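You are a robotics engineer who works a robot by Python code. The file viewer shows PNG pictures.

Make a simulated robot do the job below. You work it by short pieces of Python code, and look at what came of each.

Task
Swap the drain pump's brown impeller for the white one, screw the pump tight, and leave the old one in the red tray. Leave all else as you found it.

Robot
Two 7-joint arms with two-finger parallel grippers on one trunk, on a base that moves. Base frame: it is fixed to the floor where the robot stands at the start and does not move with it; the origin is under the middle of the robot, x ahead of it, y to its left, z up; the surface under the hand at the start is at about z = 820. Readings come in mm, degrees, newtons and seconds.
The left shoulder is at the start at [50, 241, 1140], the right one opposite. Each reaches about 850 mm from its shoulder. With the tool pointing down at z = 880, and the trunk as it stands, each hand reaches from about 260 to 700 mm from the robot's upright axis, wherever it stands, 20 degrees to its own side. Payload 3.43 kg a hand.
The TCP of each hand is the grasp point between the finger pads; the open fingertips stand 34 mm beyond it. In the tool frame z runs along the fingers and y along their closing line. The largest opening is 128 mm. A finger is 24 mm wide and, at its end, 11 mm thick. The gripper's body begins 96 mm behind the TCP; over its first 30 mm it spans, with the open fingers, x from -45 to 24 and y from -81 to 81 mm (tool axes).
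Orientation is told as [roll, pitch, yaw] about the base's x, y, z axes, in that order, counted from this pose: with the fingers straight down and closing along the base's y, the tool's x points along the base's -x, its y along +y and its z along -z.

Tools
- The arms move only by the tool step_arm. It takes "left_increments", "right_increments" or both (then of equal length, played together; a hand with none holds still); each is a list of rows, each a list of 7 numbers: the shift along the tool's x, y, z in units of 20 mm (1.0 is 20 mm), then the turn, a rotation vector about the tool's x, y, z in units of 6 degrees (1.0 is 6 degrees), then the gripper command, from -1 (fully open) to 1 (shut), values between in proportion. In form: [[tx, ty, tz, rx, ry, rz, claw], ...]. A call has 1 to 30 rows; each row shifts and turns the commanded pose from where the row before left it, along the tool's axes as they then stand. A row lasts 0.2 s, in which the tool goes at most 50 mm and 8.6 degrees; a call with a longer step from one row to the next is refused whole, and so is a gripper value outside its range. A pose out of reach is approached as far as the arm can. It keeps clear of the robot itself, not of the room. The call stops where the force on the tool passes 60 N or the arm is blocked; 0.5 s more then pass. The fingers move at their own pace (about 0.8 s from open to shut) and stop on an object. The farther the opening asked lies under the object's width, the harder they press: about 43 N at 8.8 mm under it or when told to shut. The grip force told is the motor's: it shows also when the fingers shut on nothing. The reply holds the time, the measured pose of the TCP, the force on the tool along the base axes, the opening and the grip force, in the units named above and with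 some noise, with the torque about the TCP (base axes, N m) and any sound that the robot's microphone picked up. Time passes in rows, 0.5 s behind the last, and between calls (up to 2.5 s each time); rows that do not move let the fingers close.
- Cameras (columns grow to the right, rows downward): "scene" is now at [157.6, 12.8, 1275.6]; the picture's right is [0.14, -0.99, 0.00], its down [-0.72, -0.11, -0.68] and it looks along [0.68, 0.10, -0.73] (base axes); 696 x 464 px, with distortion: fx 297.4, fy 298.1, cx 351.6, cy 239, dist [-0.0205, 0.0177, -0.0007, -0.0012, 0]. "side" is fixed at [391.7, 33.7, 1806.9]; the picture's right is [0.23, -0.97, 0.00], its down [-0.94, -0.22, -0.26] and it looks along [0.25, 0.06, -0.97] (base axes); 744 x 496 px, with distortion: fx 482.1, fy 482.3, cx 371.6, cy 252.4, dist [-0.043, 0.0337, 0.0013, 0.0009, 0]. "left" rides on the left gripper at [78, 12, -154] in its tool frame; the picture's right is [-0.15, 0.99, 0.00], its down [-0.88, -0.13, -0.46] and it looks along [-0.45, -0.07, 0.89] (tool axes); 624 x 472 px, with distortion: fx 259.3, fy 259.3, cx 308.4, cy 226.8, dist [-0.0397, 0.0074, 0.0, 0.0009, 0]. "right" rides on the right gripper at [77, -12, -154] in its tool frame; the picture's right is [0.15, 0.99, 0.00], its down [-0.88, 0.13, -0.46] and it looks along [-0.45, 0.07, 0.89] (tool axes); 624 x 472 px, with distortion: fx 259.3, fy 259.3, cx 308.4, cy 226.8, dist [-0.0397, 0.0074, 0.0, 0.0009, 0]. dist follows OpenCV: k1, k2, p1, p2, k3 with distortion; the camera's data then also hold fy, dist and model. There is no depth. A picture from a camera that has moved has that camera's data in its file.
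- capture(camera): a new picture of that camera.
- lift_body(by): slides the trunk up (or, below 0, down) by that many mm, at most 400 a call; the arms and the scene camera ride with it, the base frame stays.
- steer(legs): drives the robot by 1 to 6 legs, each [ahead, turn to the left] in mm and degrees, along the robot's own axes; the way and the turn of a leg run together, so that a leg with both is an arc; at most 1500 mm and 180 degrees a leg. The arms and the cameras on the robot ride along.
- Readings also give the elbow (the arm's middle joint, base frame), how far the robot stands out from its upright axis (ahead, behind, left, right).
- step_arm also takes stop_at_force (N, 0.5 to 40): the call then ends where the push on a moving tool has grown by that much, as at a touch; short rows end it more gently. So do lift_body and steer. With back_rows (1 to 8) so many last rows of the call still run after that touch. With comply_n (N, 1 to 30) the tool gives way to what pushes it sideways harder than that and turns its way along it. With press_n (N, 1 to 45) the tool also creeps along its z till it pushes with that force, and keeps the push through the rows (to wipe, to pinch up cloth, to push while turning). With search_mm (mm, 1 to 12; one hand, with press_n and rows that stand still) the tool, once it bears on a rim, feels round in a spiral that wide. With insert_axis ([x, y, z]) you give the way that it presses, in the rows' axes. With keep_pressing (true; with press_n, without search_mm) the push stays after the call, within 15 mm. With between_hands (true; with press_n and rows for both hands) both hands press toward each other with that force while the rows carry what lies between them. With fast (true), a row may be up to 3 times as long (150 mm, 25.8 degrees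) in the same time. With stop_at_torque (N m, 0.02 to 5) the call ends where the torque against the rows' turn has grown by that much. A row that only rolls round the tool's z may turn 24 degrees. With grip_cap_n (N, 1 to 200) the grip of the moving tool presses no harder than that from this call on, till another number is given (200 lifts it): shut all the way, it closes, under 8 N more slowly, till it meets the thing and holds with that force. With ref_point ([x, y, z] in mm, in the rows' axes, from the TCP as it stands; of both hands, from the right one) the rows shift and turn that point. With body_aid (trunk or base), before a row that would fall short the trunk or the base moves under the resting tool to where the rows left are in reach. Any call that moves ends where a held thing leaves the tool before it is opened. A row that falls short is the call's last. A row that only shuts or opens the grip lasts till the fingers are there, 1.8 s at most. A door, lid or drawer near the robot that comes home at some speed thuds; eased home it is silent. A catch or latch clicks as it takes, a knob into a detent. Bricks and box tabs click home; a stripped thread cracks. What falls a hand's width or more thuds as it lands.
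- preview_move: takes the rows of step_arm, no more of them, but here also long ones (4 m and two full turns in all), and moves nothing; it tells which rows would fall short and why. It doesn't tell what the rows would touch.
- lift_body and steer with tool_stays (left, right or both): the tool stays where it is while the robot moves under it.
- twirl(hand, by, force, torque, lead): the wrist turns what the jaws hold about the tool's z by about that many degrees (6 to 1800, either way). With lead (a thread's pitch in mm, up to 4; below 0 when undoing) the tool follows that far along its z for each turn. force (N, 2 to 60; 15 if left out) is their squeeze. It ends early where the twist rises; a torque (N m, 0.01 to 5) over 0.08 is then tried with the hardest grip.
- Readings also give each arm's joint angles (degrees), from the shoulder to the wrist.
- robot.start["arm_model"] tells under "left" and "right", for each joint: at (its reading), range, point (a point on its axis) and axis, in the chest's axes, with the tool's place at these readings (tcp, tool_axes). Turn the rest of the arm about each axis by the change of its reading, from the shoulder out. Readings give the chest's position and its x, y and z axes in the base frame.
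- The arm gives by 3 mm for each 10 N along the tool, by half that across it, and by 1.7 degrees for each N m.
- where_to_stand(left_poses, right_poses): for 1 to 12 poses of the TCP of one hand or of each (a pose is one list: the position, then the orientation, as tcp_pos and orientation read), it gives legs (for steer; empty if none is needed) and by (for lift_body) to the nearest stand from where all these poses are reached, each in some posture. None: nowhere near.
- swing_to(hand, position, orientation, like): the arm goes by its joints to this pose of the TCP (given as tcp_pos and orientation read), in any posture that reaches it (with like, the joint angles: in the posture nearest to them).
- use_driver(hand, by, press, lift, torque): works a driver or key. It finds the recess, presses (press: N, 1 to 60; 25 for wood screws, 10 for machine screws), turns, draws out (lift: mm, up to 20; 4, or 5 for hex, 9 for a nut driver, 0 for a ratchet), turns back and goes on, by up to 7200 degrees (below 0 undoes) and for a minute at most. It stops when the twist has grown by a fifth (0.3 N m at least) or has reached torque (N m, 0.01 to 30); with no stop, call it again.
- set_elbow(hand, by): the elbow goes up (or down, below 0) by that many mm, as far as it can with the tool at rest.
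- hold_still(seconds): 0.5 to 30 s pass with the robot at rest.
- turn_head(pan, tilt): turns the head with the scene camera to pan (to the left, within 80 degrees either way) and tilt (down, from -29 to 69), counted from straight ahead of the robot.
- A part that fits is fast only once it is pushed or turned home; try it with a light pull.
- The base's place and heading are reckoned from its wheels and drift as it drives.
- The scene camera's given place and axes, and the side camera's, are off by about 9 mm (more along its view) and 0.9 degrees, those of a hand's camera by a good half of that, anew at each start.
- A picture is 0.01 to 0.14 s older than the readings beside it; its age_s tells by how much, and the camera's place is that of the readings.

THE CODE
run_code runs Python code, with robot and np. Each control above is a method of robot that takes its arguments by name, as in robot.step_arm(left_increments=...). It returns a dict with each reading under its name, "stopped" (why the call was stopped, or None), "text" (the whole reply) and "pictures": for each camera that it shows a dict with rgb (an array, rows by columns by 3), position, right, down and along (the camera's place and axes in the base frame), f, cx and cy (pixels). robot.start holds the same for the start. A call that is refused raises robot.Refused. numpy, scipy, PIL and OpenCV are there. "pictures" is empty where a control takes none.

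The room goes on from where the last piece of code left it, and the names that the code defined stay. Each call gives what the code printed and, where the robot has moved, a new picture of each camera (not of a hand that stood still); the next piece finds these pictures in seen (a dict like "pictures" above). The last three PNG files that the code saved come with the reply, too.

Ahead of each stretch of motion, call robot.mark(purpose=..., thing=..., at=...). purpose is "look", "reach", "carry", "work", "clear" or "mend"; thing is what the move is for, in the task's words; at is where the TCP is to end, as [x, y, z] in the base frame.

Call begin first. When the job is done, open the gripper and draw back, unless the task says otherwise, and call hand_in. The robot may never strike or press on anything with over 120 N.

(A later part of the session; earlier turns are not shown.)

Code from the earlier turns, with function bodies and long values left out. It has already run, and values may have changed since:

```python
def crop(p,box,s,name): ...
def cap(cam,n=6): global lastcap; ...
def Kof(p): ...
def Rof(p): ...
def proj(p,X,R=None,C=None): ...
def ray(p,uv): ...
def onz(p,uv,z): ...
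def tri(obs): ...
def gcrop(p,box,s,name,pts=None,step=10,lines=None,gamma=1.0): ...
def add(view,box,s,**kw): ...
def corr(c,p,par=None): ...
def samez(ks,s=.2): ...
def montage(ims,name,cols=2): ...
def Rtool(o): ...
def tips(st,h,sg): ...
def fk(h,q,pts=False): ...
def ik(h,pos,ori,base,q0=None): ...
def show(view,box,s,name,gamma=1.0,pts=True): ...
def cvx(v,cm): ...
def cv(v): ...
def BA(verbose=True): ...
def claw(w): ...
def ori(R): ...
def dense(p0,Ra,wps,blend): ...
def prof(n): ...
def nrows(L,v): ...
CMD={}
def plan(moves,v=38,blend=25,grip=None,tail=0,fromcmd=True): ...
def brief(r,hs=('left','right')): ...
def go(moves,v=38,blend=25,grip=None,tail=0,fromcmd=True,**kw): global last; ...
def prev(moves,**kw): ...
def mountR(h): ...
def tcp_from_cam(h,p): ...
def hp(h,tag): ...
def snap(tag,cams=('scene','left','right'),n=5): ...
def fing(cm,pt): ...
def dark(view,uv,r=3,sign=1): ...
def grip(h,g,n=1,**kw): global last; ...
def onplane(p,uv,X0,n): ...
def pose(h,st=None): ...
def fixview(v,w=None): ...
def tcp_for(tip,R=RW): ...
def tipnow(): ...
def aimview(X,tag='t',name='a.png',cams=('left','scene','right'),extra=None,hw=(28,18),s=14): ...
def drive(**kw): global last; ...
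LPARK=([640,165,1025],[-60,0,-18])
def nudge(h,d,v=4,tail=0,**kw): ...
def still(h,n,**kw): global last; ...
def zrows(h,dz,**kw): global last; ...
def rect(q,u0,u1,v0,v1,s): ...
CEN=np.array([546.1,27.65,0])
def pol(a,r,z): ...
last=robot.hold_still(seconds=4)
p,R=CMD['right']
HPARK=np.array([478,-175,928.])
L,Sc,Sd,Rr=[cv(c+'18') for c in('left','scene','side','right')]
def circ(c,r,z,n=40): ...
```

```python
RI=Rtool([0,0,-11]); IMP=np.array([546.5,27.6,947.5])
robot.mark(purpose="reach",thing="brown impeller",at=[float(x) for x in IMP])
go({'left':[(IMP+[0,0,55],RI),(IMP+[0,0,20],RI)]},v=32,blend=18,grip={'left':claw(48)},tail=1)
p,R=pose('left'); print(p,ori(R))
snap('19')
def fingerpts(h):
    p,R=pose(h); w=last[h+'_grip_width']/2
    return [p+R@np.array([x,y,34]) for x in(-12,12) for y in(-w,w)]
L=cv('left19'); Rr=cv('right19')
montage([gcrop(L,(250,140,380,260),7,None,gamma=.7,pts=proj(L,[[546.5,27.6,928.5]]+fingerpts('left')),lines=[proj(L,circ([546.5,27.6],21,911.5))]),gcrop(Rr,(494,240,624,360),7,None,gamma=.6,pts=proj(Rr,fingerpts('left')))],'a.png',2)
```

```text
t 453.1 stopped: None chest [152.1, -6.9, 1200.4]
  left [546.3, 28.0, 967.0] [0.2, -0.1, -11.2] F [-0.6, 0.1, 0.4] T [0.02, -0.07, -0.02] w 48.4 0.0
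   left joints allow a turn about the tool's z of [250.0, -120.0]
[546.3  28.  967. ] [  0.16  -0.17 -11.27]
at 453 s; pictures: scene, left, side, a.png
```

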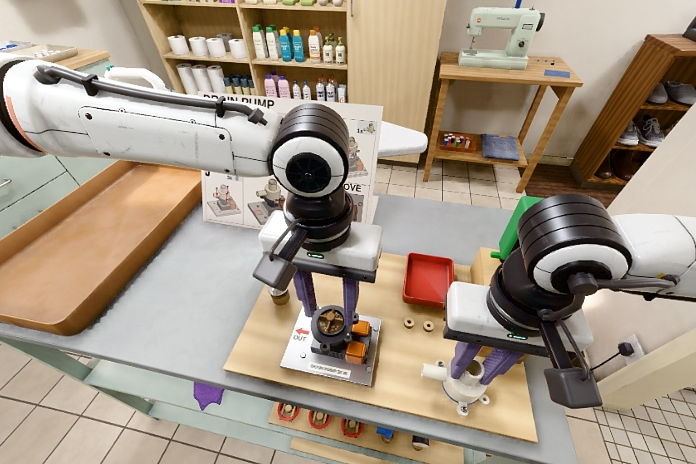

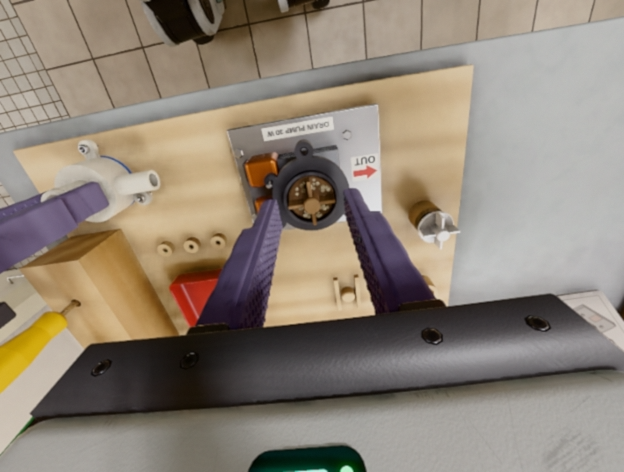

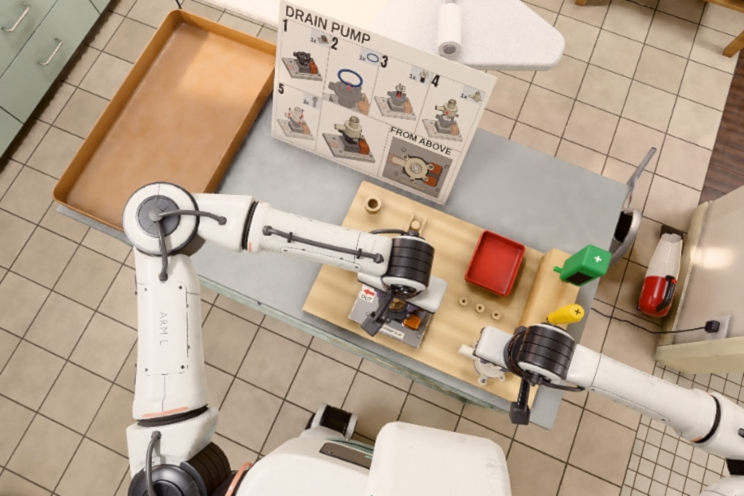

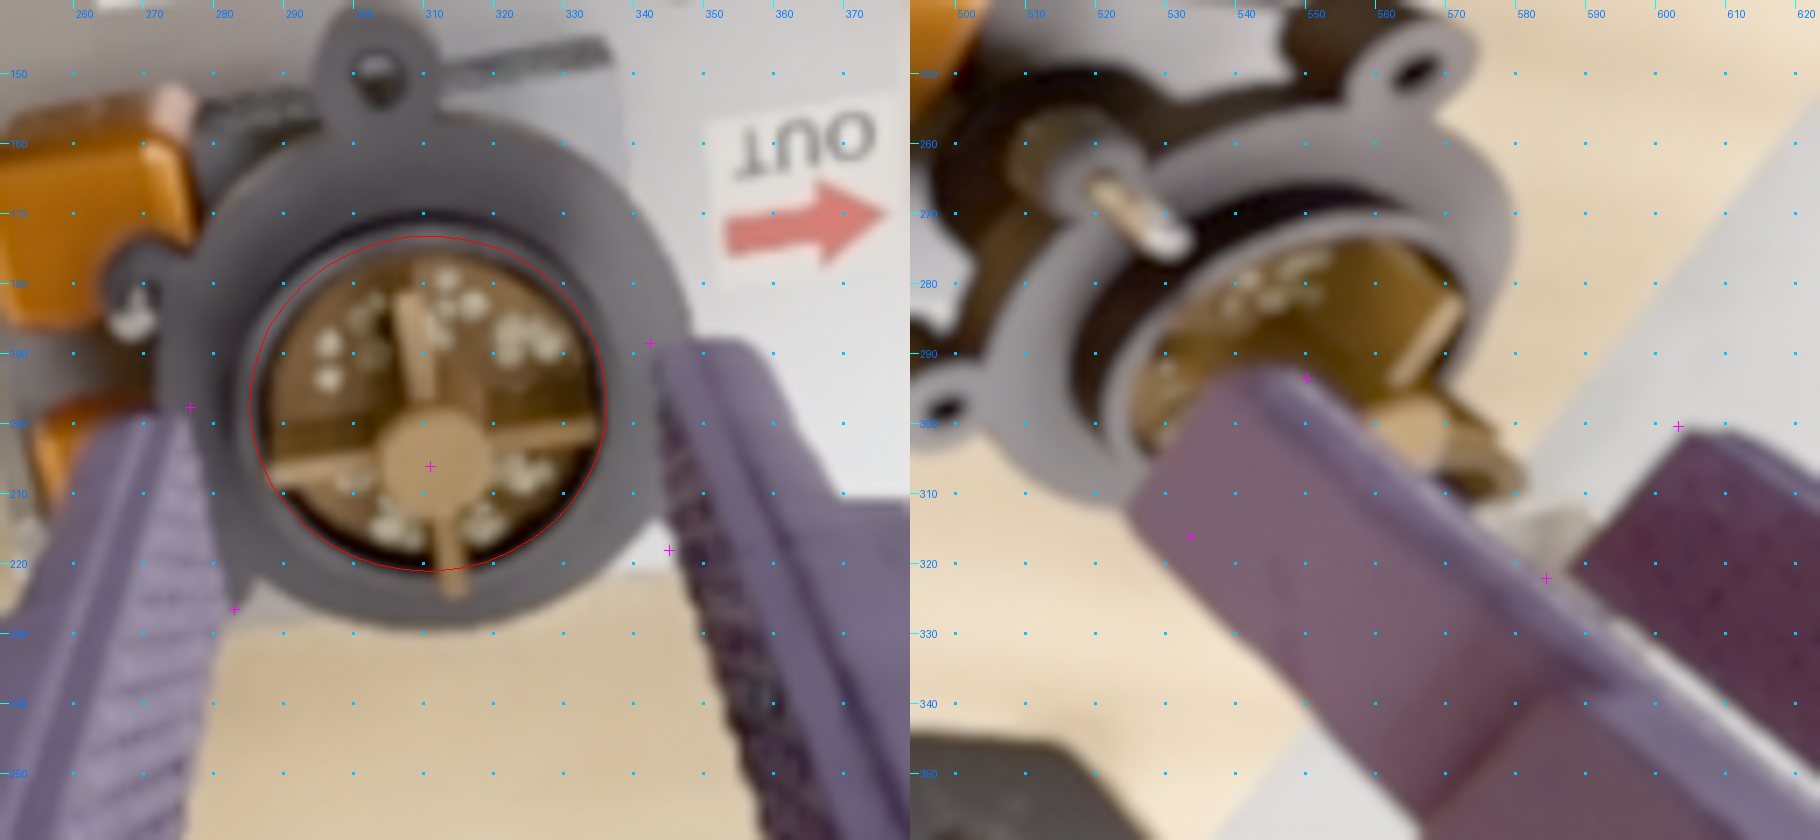

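```python
go({'left':[(IMP+[0.2,0,0.3],RI)]},v=8)
grip('left',1.0,grip_cap_n=30)
IMPP=pose('left'); IMPC=CMD['left']; print(IMPP[0],ori(IMPP[1]))
snap('20',('left','right'))
robot.mark(purpose="work",thing="pull the brown impeller out",at=[float(x) for x in IMP+[0,0,55]])
p,R=CMD['left']
go({'left':[(p+[0,0,55],R)]},v=5,stop_at_force=18)
snap('21')
montage([gcrop(cv('left'+t),(250,140,380,260),7,None,gamma=.7) for t in('20','21')],'a.png',2)
gcrop(cv('right21'),(474,240,624,400),6,'b.png',gamma=.6)
```

```text
t 454.3 stopped: None chest [152.1, -6.9, 1200.4]
  left [546.1, 28.1, 948.3] [0.1, -0.1, -11.2] F [0.4, 0.1, 0.0] T [-0.01, -0.01, -0.01] w 48.4 0.1
   left joints allow a turn about the tool's z of [250.0, -90.0]
t 455.3 stopped: None chest [152.1, -6.9, 1200.4]
  left [546.1, 28.1, 948.2] [0.1, -0.1, -11.2] F [-0.2, -0.4, 0.0] T [0.01, 0.02, 0.01] w 36.2 27.5
   left_mean force [-0.22, -0.16, 0.26]
   right_mean force [0.19, -0.11, -0.63]
   left joints allow a turn about the tool's z of [250.0, -90.0]
[546.1  28.1 948.2] [  0.06  -0.23 -11.39]
t 458.4 stopped: None chest [152.4, -6.8, 1200.5]
  left [545.5, 28.4, 1002.6] [0.1, -0.1, -11.2] F [-0.1, 0.2, 0.5] T [-0.01, -0.01, -0.05] w 36.2 27.4
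   left joints allow a turn about the tool's z of [250.0, -120.0]
at 458 s; pictures: scene, left, side, a.png, b.png
```

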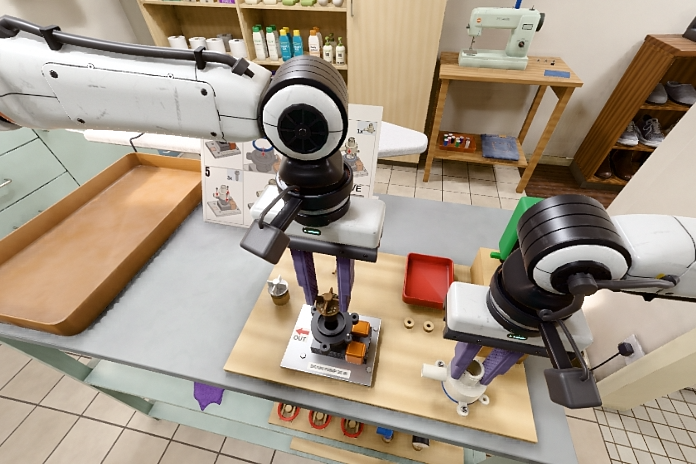

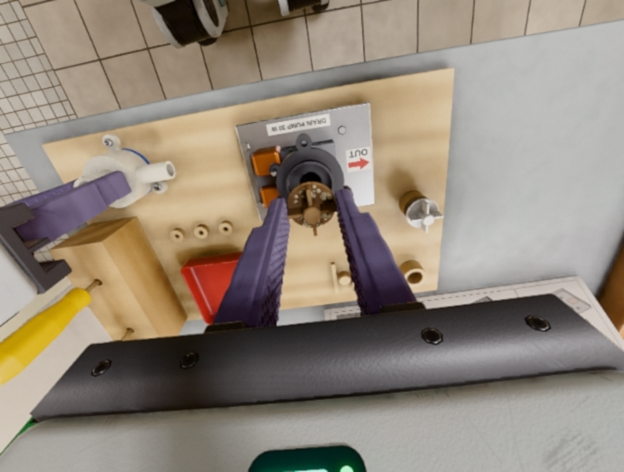

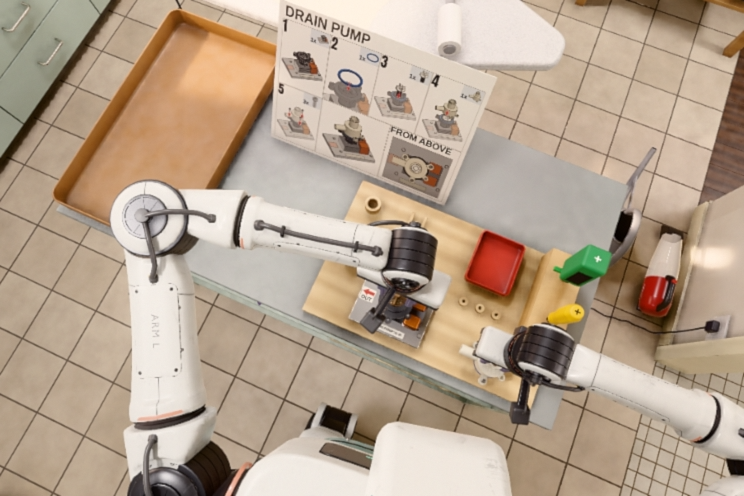

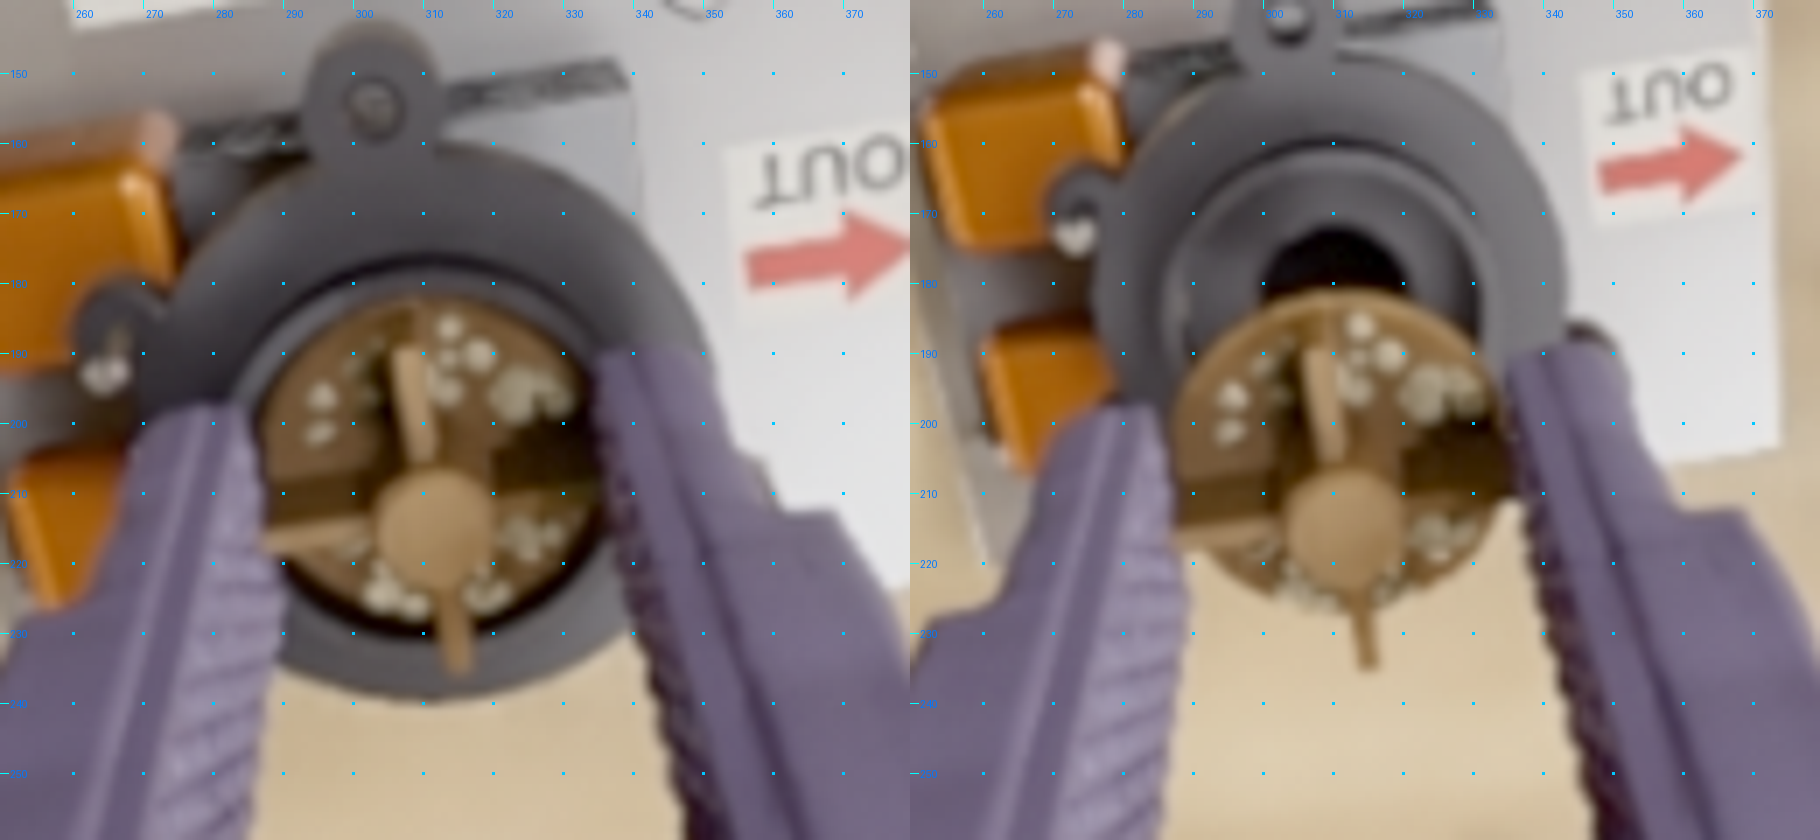

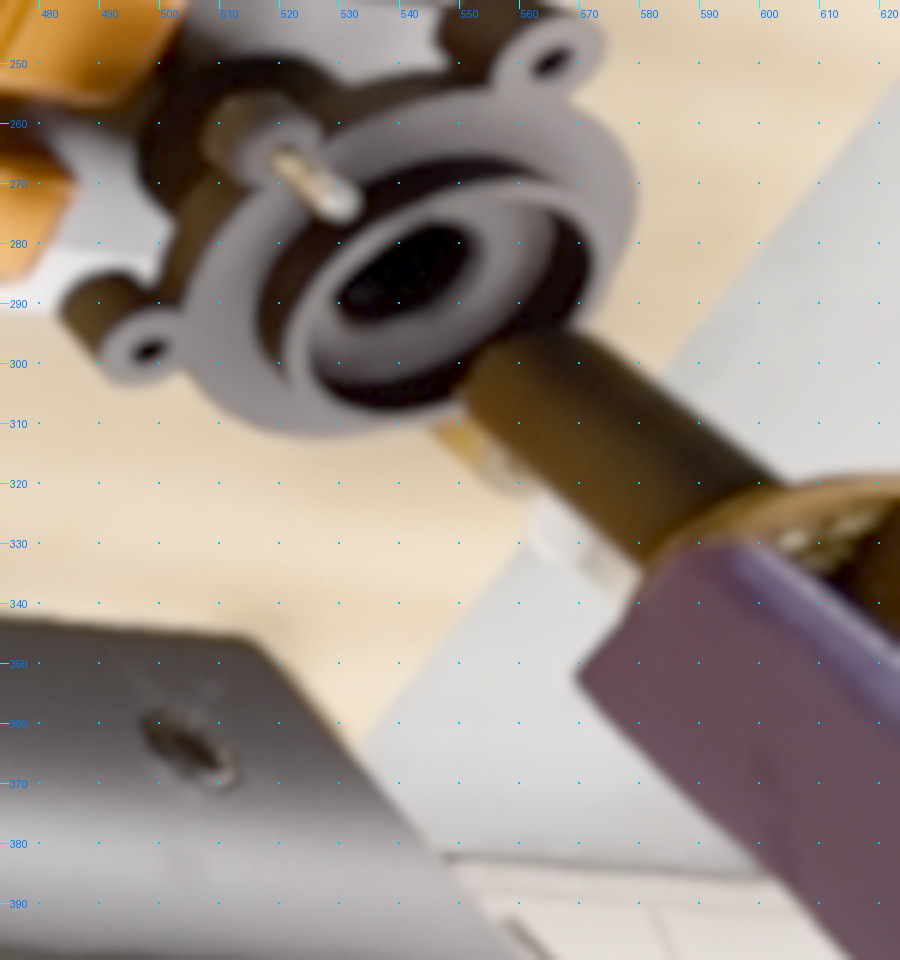

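```python
RT=Rtool([0,0,-35]); TR_=np.array([666,-146,909.])
robot.mark(purpose="carry",thing="brown impeller to the red tray",at=[float(x) for x in TR_])
mv={'left':[([615,-70,1005],Rtool([0,0,-26])),(TR_+[0,0,55],RT),(TR_+[0,0,8],RT)]}
rows,_=plan(mv,v=30); pv=robot.preview_move(**rows)['text']; print(pv)
if 'every row is in reach' in pv:
    go(mv,v=30)
    if not last['stopped']:
        go({'left':[(TR_-[0,0,6],RT)]},v=2,stop_at_force=2.5)
snap('22')
```

```text
every row is in reach
t 461.0 stopped: None chest [152.4, -6.8, 1200.0]
  left [664.7, -146.6, 916.8] [0.2, -0.2, -35.1] F [-0.6, 0.2, -0.9] T [-0.01, -0.03, 0.03] w 36.2 27.9
   left joints allow a turn about the tool's z of [200.0, -140.0]
t 462.7 stopped: stopped in row 6 (left hand): the force on the tool changed by as much as was asked; the commanded pose now lies on the row's line, as far along as the tool got chest [152.3, -6.7, 1200.0]
  left [666.8, -145.9, 912.6] [0.2, -0.3, -35.0] F [0.5, 1.0, 1.4] T [0.0, -0.02, 0.0] w 36.2 28.1
   left joints allow a turn about the tool's z of [200.0, -140.0]
   stopped in row 6 (left hand) the force on the tool changed by as much as was asked; the commanded pose now lies on the row's line, as far along as the tool got
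at 463 s; pictures: scene, left, side
```

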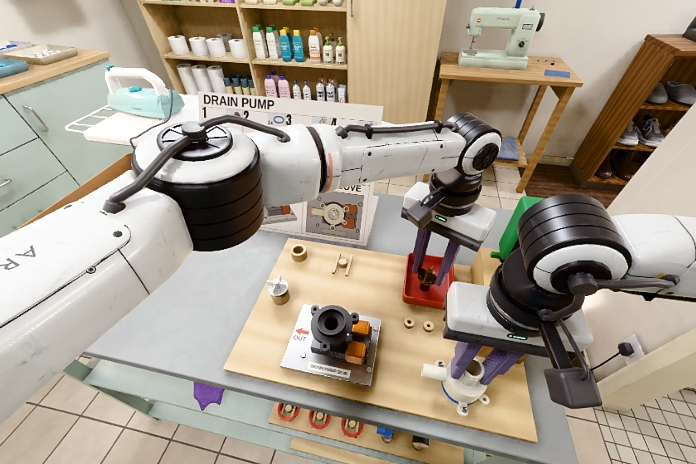

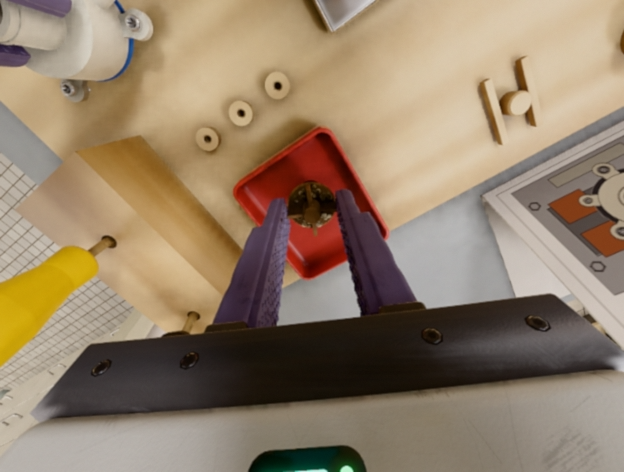

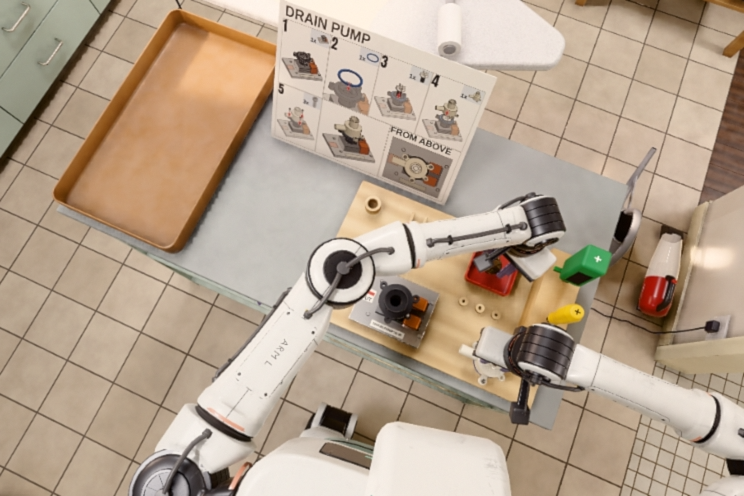

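```python
robot.mark(purpose="clear",thing="brown impeller in the red tray",at=[666,-146,960])
grip('left',claw(50))
WI=np.array([636.6,136.8,910.])
robot.mark(purpose="reach",thing="white impeller",at=[float(x) for x in WI])
p,R=pose('left'); CMD['left']=(np.array([666,-146,p[2]-.5]),RT)
go({'left':[([666,-146,958],RT),(WI+[0,0,50],RI),(WI+[0,0,20],RI)]},v=34,blend=18,tail=1)
p,R=pose('left'); print(p,ori(R))
snap('23')
L=cv('left23')
montage([gcrop(L,(250,140,380,260),7,None,gamma=1.3,pts=proj(L,[[636.6,136.8,890.3]])),gcrop(cv('left19'),(250,140,380,260),7,None,gamma=.7)],'a.png',2)
```

```text
t 463.5 stopped: None chest [152.4, -6.8, 1200.0]
  left [666.8, -145.9, 912.5] [0.2, -0.3, -35.0] F [0.3, 0.1, 0.2] T [0.0, -0.02, -0.05] w 50.2 0.0
   left_mean force [0.08, 0.02, -0.01]
   right_mean force [-0.19, -0.07, -0.48]
   left joints allow a turn about the tool's z of [200.0, -140.0]
t 466.5 stopped: None chest [153.7, -6.6, 1200.1]
  left [635.9, 137.1, 930.1] [-0.2, 0.0, -11.1] F [0.7, -0.7, 0.4] T [-0.02, 0.04, 0.0] w 50.2 0.0
   left joints allow a turn about the tool's z of [220.0, -120.0]
[636.15 136.8  930.27] [ -0.08  -0.01 -11.14]
at 466 s; pictures: scene, left, side, a.png
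```

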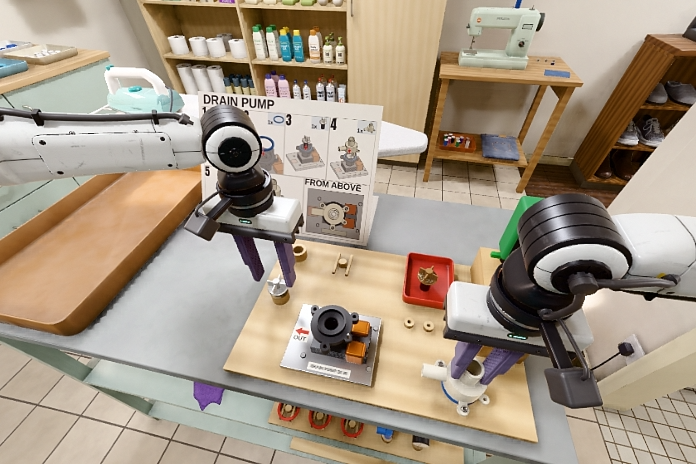

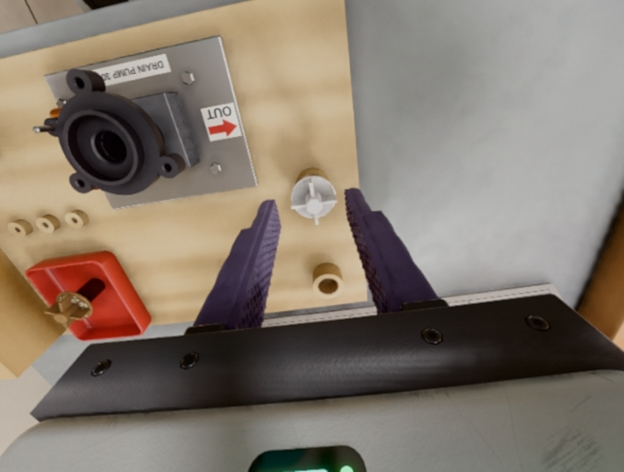

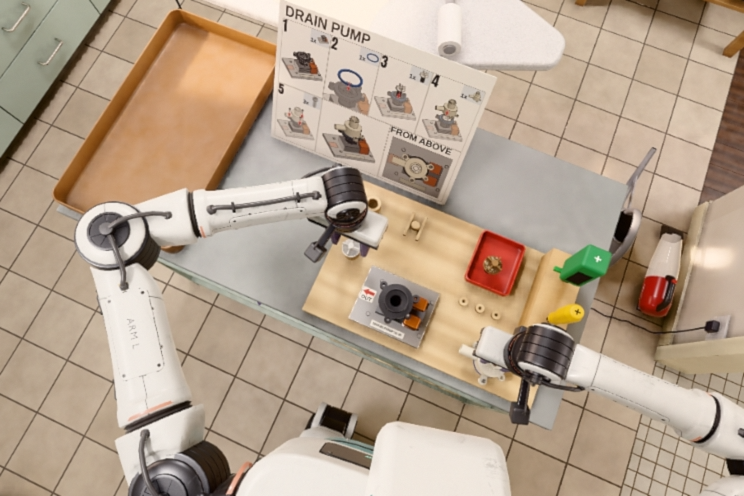

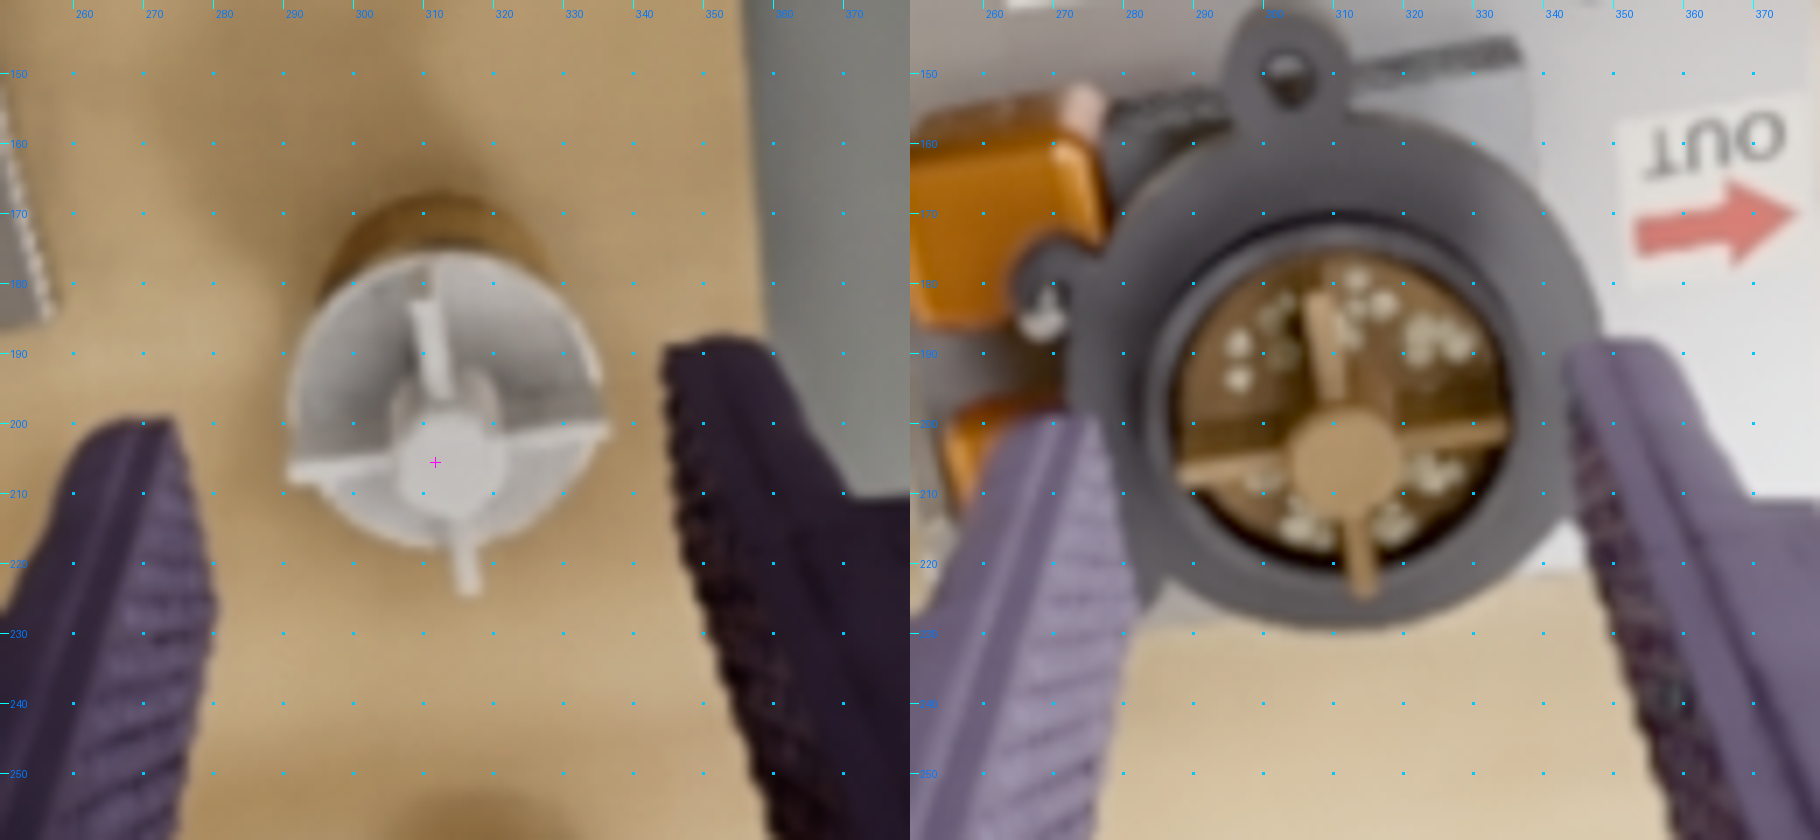

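```python
hw=onz(cv('left23'),(314.0,205.7),890.3); hb=onz(cv('left19'),(311.7,205.7),928.5); print(hw,hb)
WI=hw+(IMPC[0]-hb)+[0,0,0.7]; print(WI)
go({'left':[(WI,RI)]},v=8)
grip('left',1.0,grip_cap_n=30)
snap('24',('left',))
robot.mark(purpose="carry",thing="white impeller into the pump's well",at=[float(x) for x in IMP])
if 33<last['left_grip_width']<39:
    go({'left':[(WI+[0,0,30],RI)]},v=8)
    go({'left':[(WI+[-10,-12,95],RI),(IMPC[0]+[0,0,68],RI),(IMPC[0]+[0,0,41],RI)]},v=26,blend=12,tail=1)
p,R=pose('left'); print(p,ori(R))
snap('25')
montage([gcrop(cv('left'+t),(250,140,380,260),7,None,gamma=.8) for t in('24','25')],'a.png',2)
Rr=cv('right25')
gcrop(Rr,(494,240,624,370),7,'b.png',gamma=.5,lines=[proj(Rr,[[546.5,27.6,z] for z in (900,960)])])
```

```text
[637.22 138.4  890.3 ] [546.33  28.26 928.5 ]
[637.59 137.75 910.3 ]
t 467.6 stopped: None chest [153.7, -6.7, 1200.1]
  left [638.7, 137.5, 908.5] [-0.2, 0.1, -11.1] F [-0.1, -0.1, -0.8] T [0.01, 0.0, 0.02] w 50.2 0.1
   left joints allow a turn about the tool's z of [220.0, -120.0]
t 468.6 stopped: None chest [153.7, -6.7, 1200.0]
  left [636.5, 137.4, 909.8] [-0.2, 0.0, -11.1] F [0.4, -0.1, 0.2] T [0.01, -0.04, -0.01] w 36.2 25.9
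   left_mean force [-0.01, 0.18, 0.29]
   right_mean force [0.26, -0.13, -0.71]
   left joints allow a turn about the tool's z of [220.0, -120.0]
t 470.1 stopped: None chest [152.6, -8.0, 1199.7]
  left [637.6, 137.5, 939.6] [-0.2, 0.1, -11.1] F [0.2, -0.2, 0.1] T [0.0, 0.03, 0.03] w 36.2 26.8
   left joints allow a turn about the tool's z of [220.0, -120.0]
t 472.6 stopped: None chest [152.4, -7.9, 1201.1]
  left [547.3, 27.5, 988.6] [-0.2, 0.1, -11.1] F [0.2, 0.1, -0.4] T [0.02, 0.04, 0.01] w 36.2 26.4
   left joints allow a turn about the tool's z of [250.0, -120.0]
[547.3  27.5 988.6] [ -0.03   0.07 -11.22]
at 473 s; pictures: scene, left, side, a.png, b.png
```

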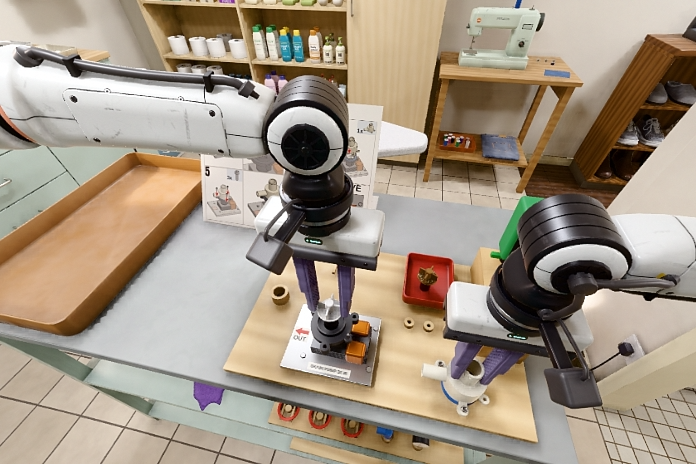

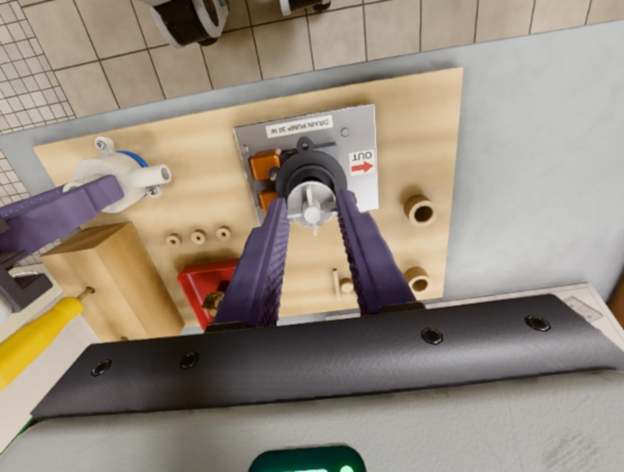

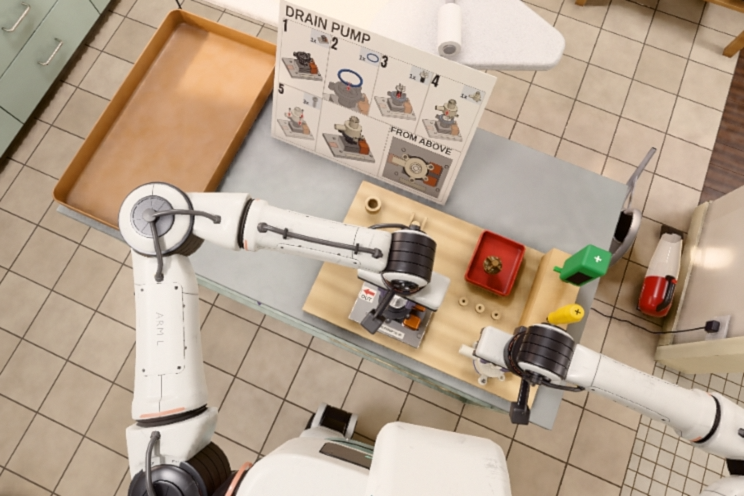

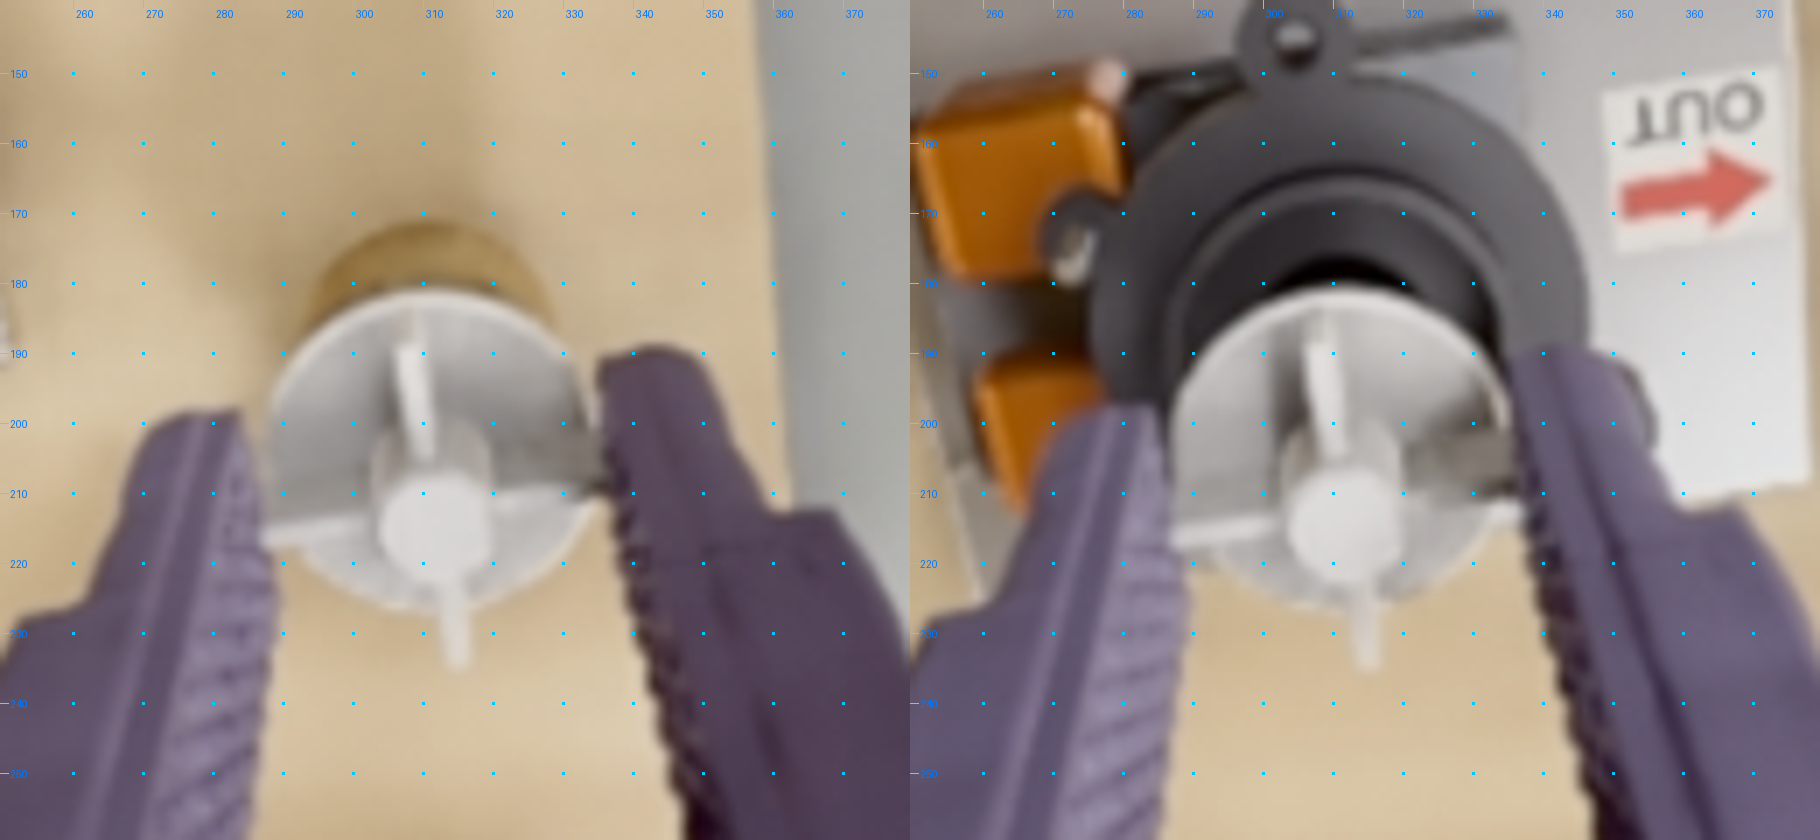

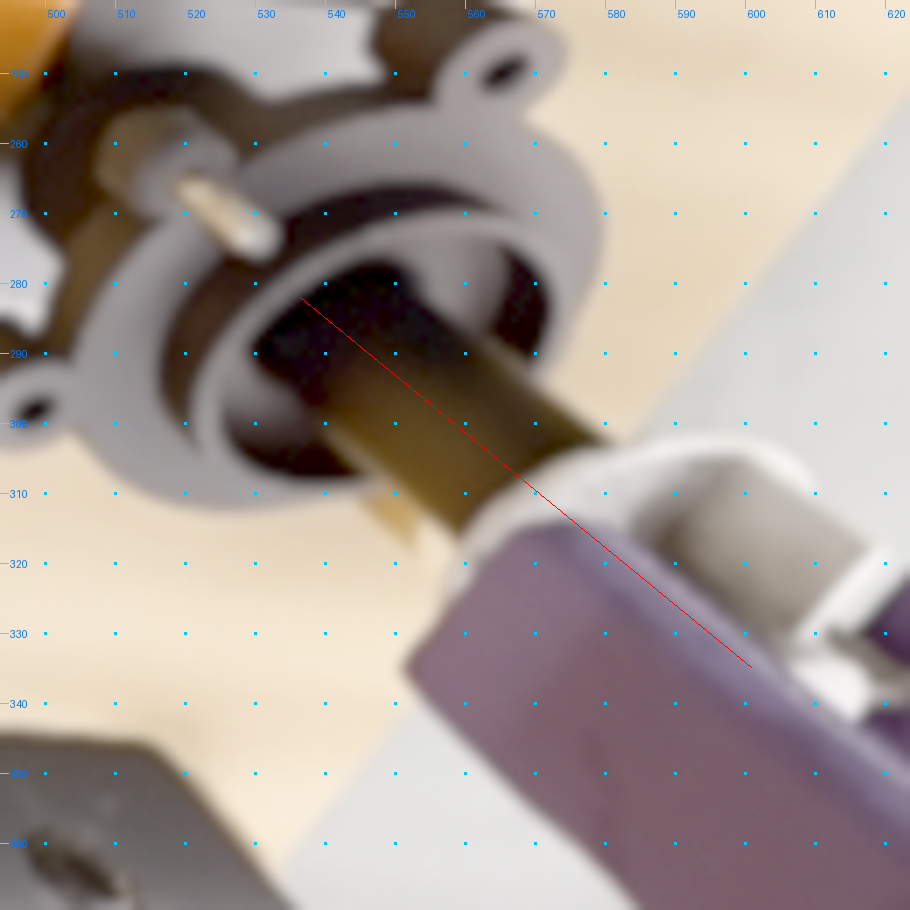

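```python
p,R=CMD['left']
go({'left':[(p+[-0.8,0.5,-4],R),(p+[-0.8,0.5,-42.5],R)]},v=3.5,blend=1,stop_at_force=10,tail=2)
snap('26')
montage([gcrop(cv('left'+t),(250,140,380,260),7,None,gamma=.8) for t in('20','26')],'a.png',2)
montage([gcrop(cv('right'+t),(494,240,624,360),7,None,gamma=.6) for t in('20','26')],'b.png',2)
```

```text
t 476.3 stopped: stopped in row 16 (left hand): the force on the tool changed by as much as was asked; the commanded pose now lies on the row's line, as far along as the tool got chest [152.3, -7.9, 1201.0]
  left [545.9, 28.2, 950.3] [0.0, -0.3, -11.0] F [-0.3, -0.5, 1.1] T [0.02, 0.0, -0.01] w 36.2 26.1
   left joints allow a turn about the tool's z of [250.0, -90.0]
   stopped in row 16 (left hand) the force on the tool changed by as much as was asked; the commanded pose now lies on the row's line, as far along as the tool got
at 476 s; pictures: scene, left, side, a.png, b.png
```

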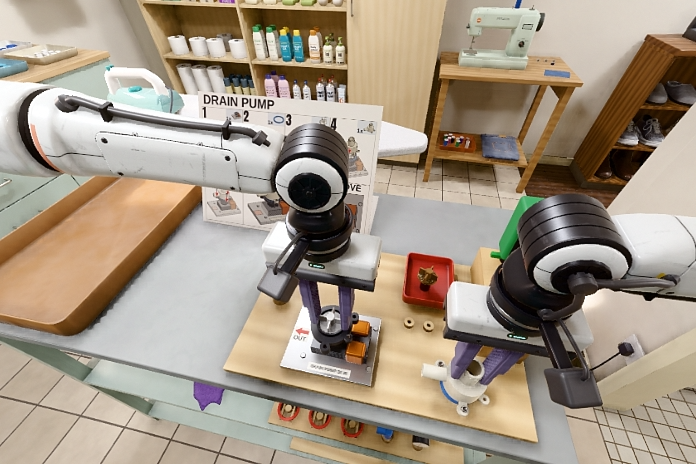

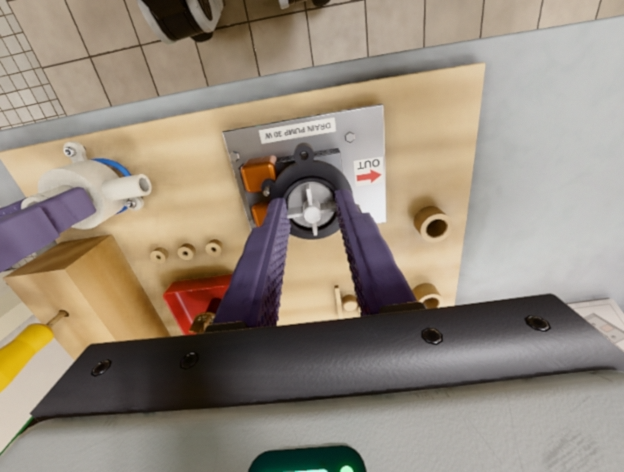

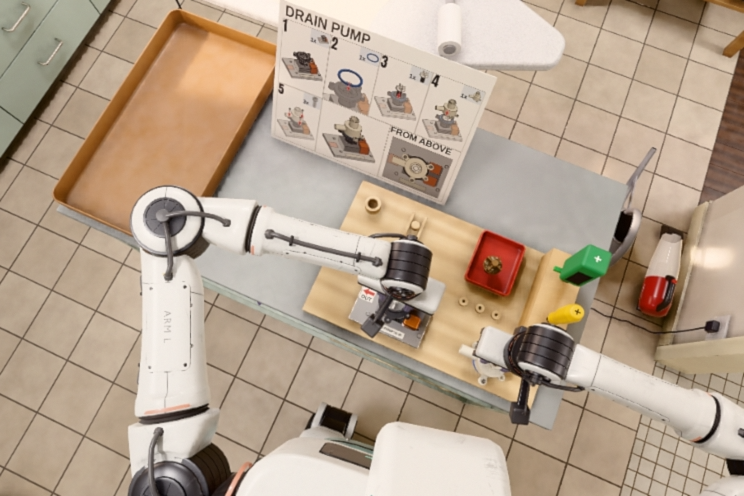

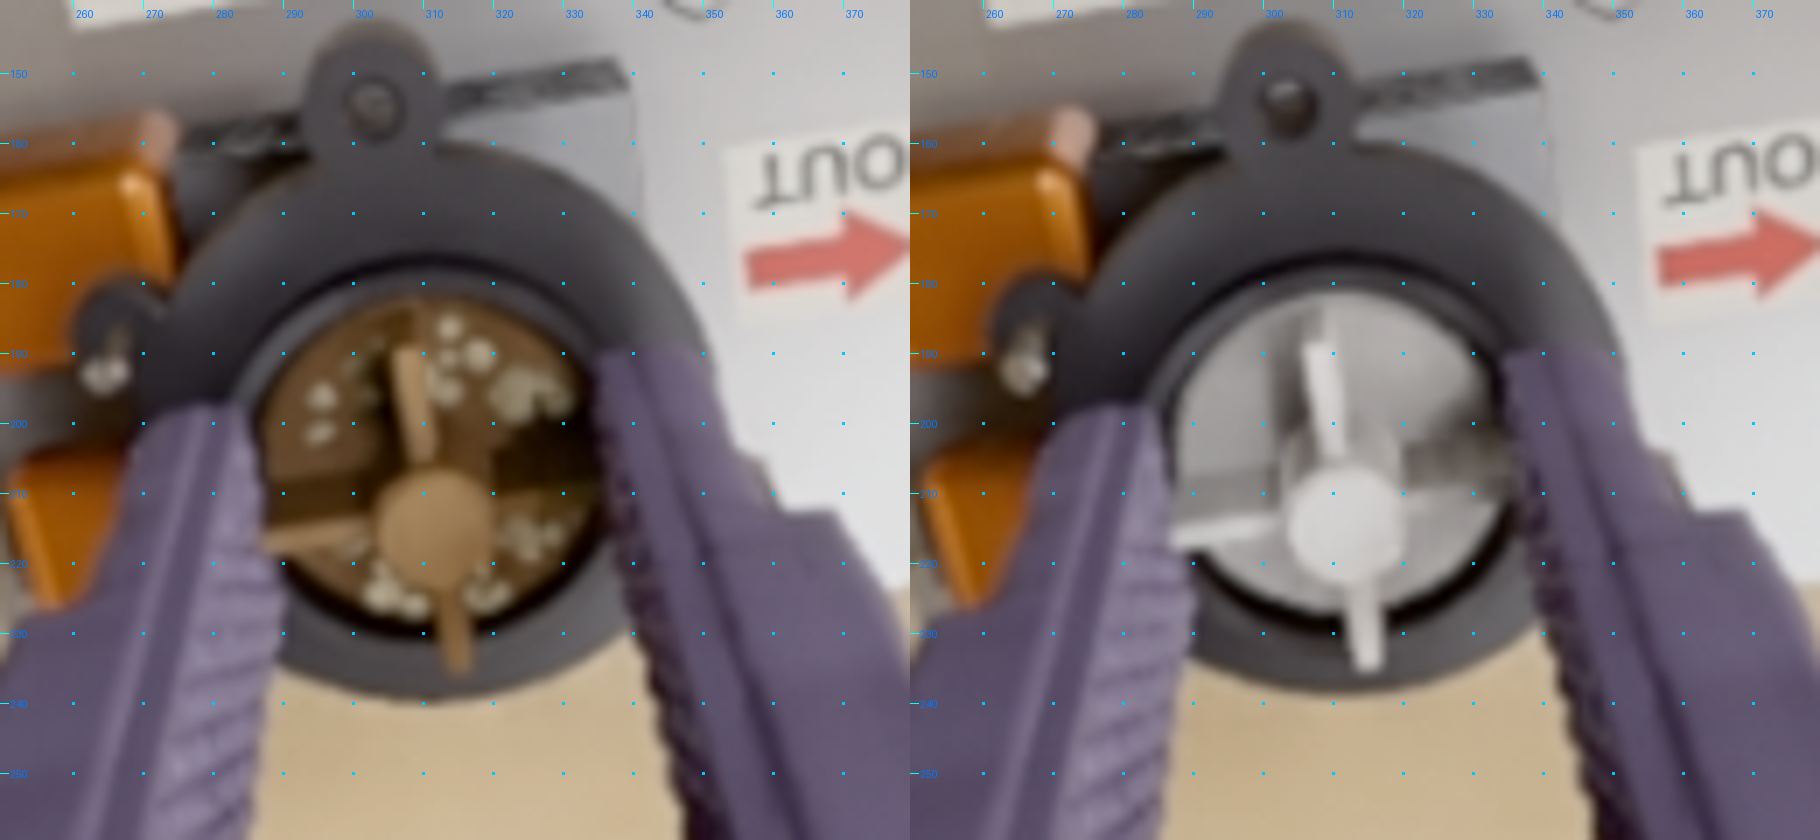

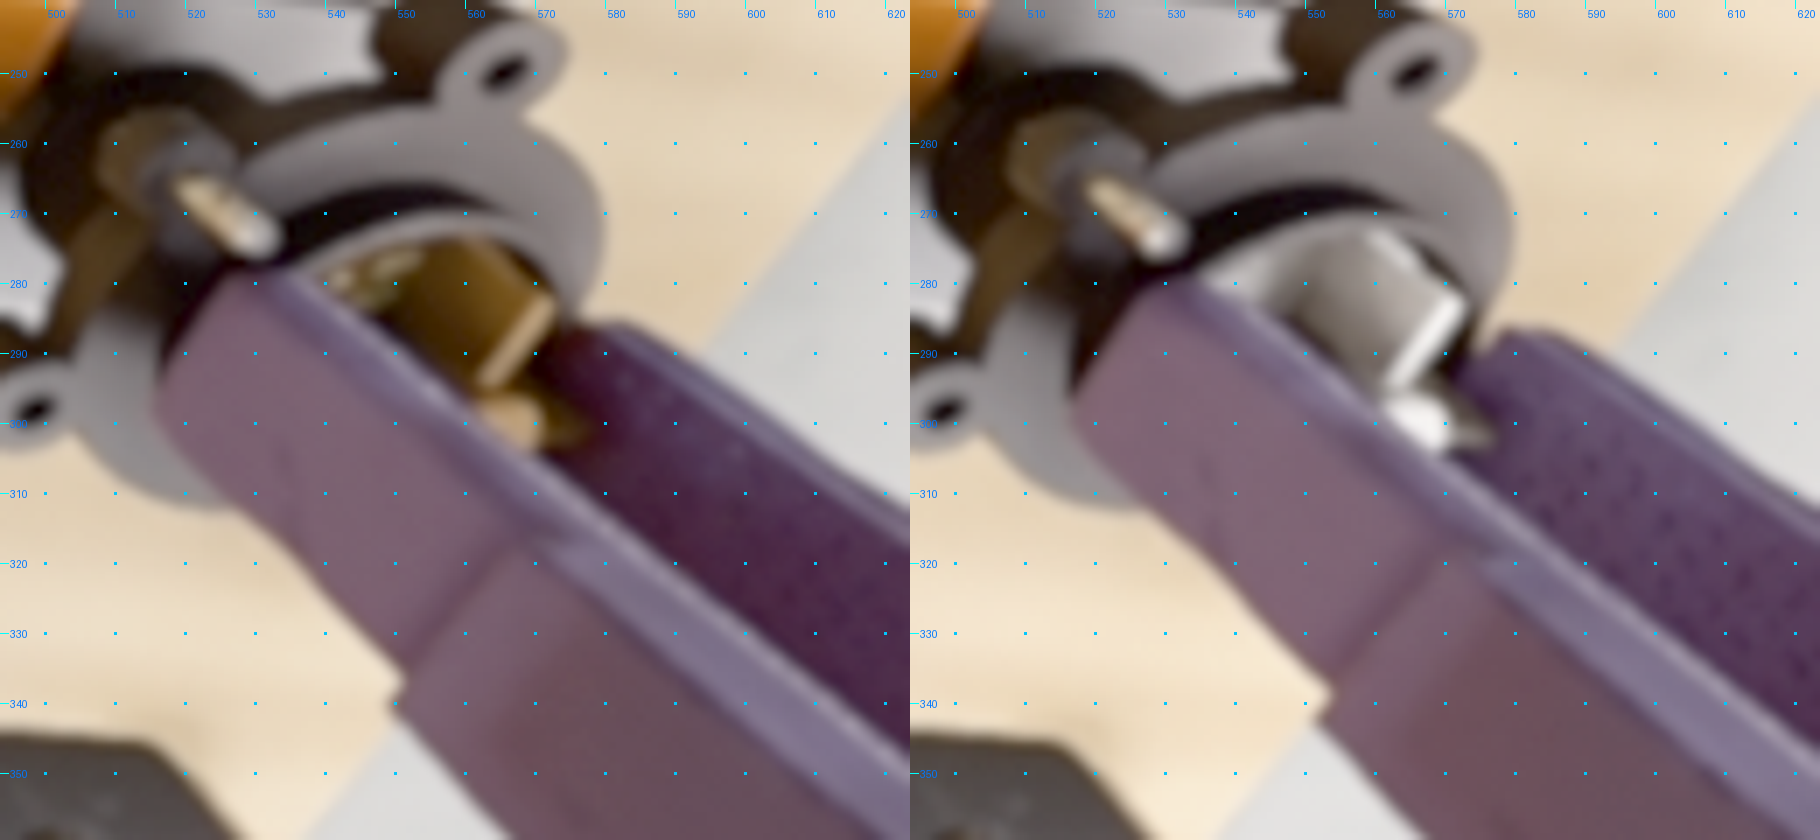

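```python
robot.mark(purpose="clear",thing="white impeller",at=LPARK[0])
grip('left',claw(47))
p,R=pose('left'); CMD['left']=(p,R)
go({'left':[(p+[0,0,42],RI),LPARK]},v=32,blend=16)
snap('27')
montage([gcrop(cv('left'+t),(270,70,370,160),8,None,gamma=.7) for t in('18','27')],'a.png',2)
montage([gcrop(cv('right'+t),(250,130,400,260),6,None) for t in('14','27')],'b.png',2)
```

```text
t 477.1 stopped: None chest [152.4, -7.9, 1201.1]
  left [545.9, 28.3, 950.2] [0.0, -0.2, -11.0] F [-0.2, -0.2, -0.2] T [-0.01, 0.01, -0.03] w 47.0 0.1
   left_mean force [0.21, 0.21, -0.04]
   right_mean force [0.03, -0.1, -0.66]
   left joints allow a turn about the tool's z of [250.0, -90.0]
t 480.0 stopped: None chest [151.6, -7.2, 1199.0]
  left [639.7, 165.0, 1025.1] [-60.0, 0.0, -18.2] F [0.0, 0.3, 0.2] T [-0.01, 0.01, 0.01] w 47.0 0.0
   left joints allow a turn about the tool's z of [180.0, -180.0]
at 480 s; pictures: scene, left, side, a.png, b.png
```

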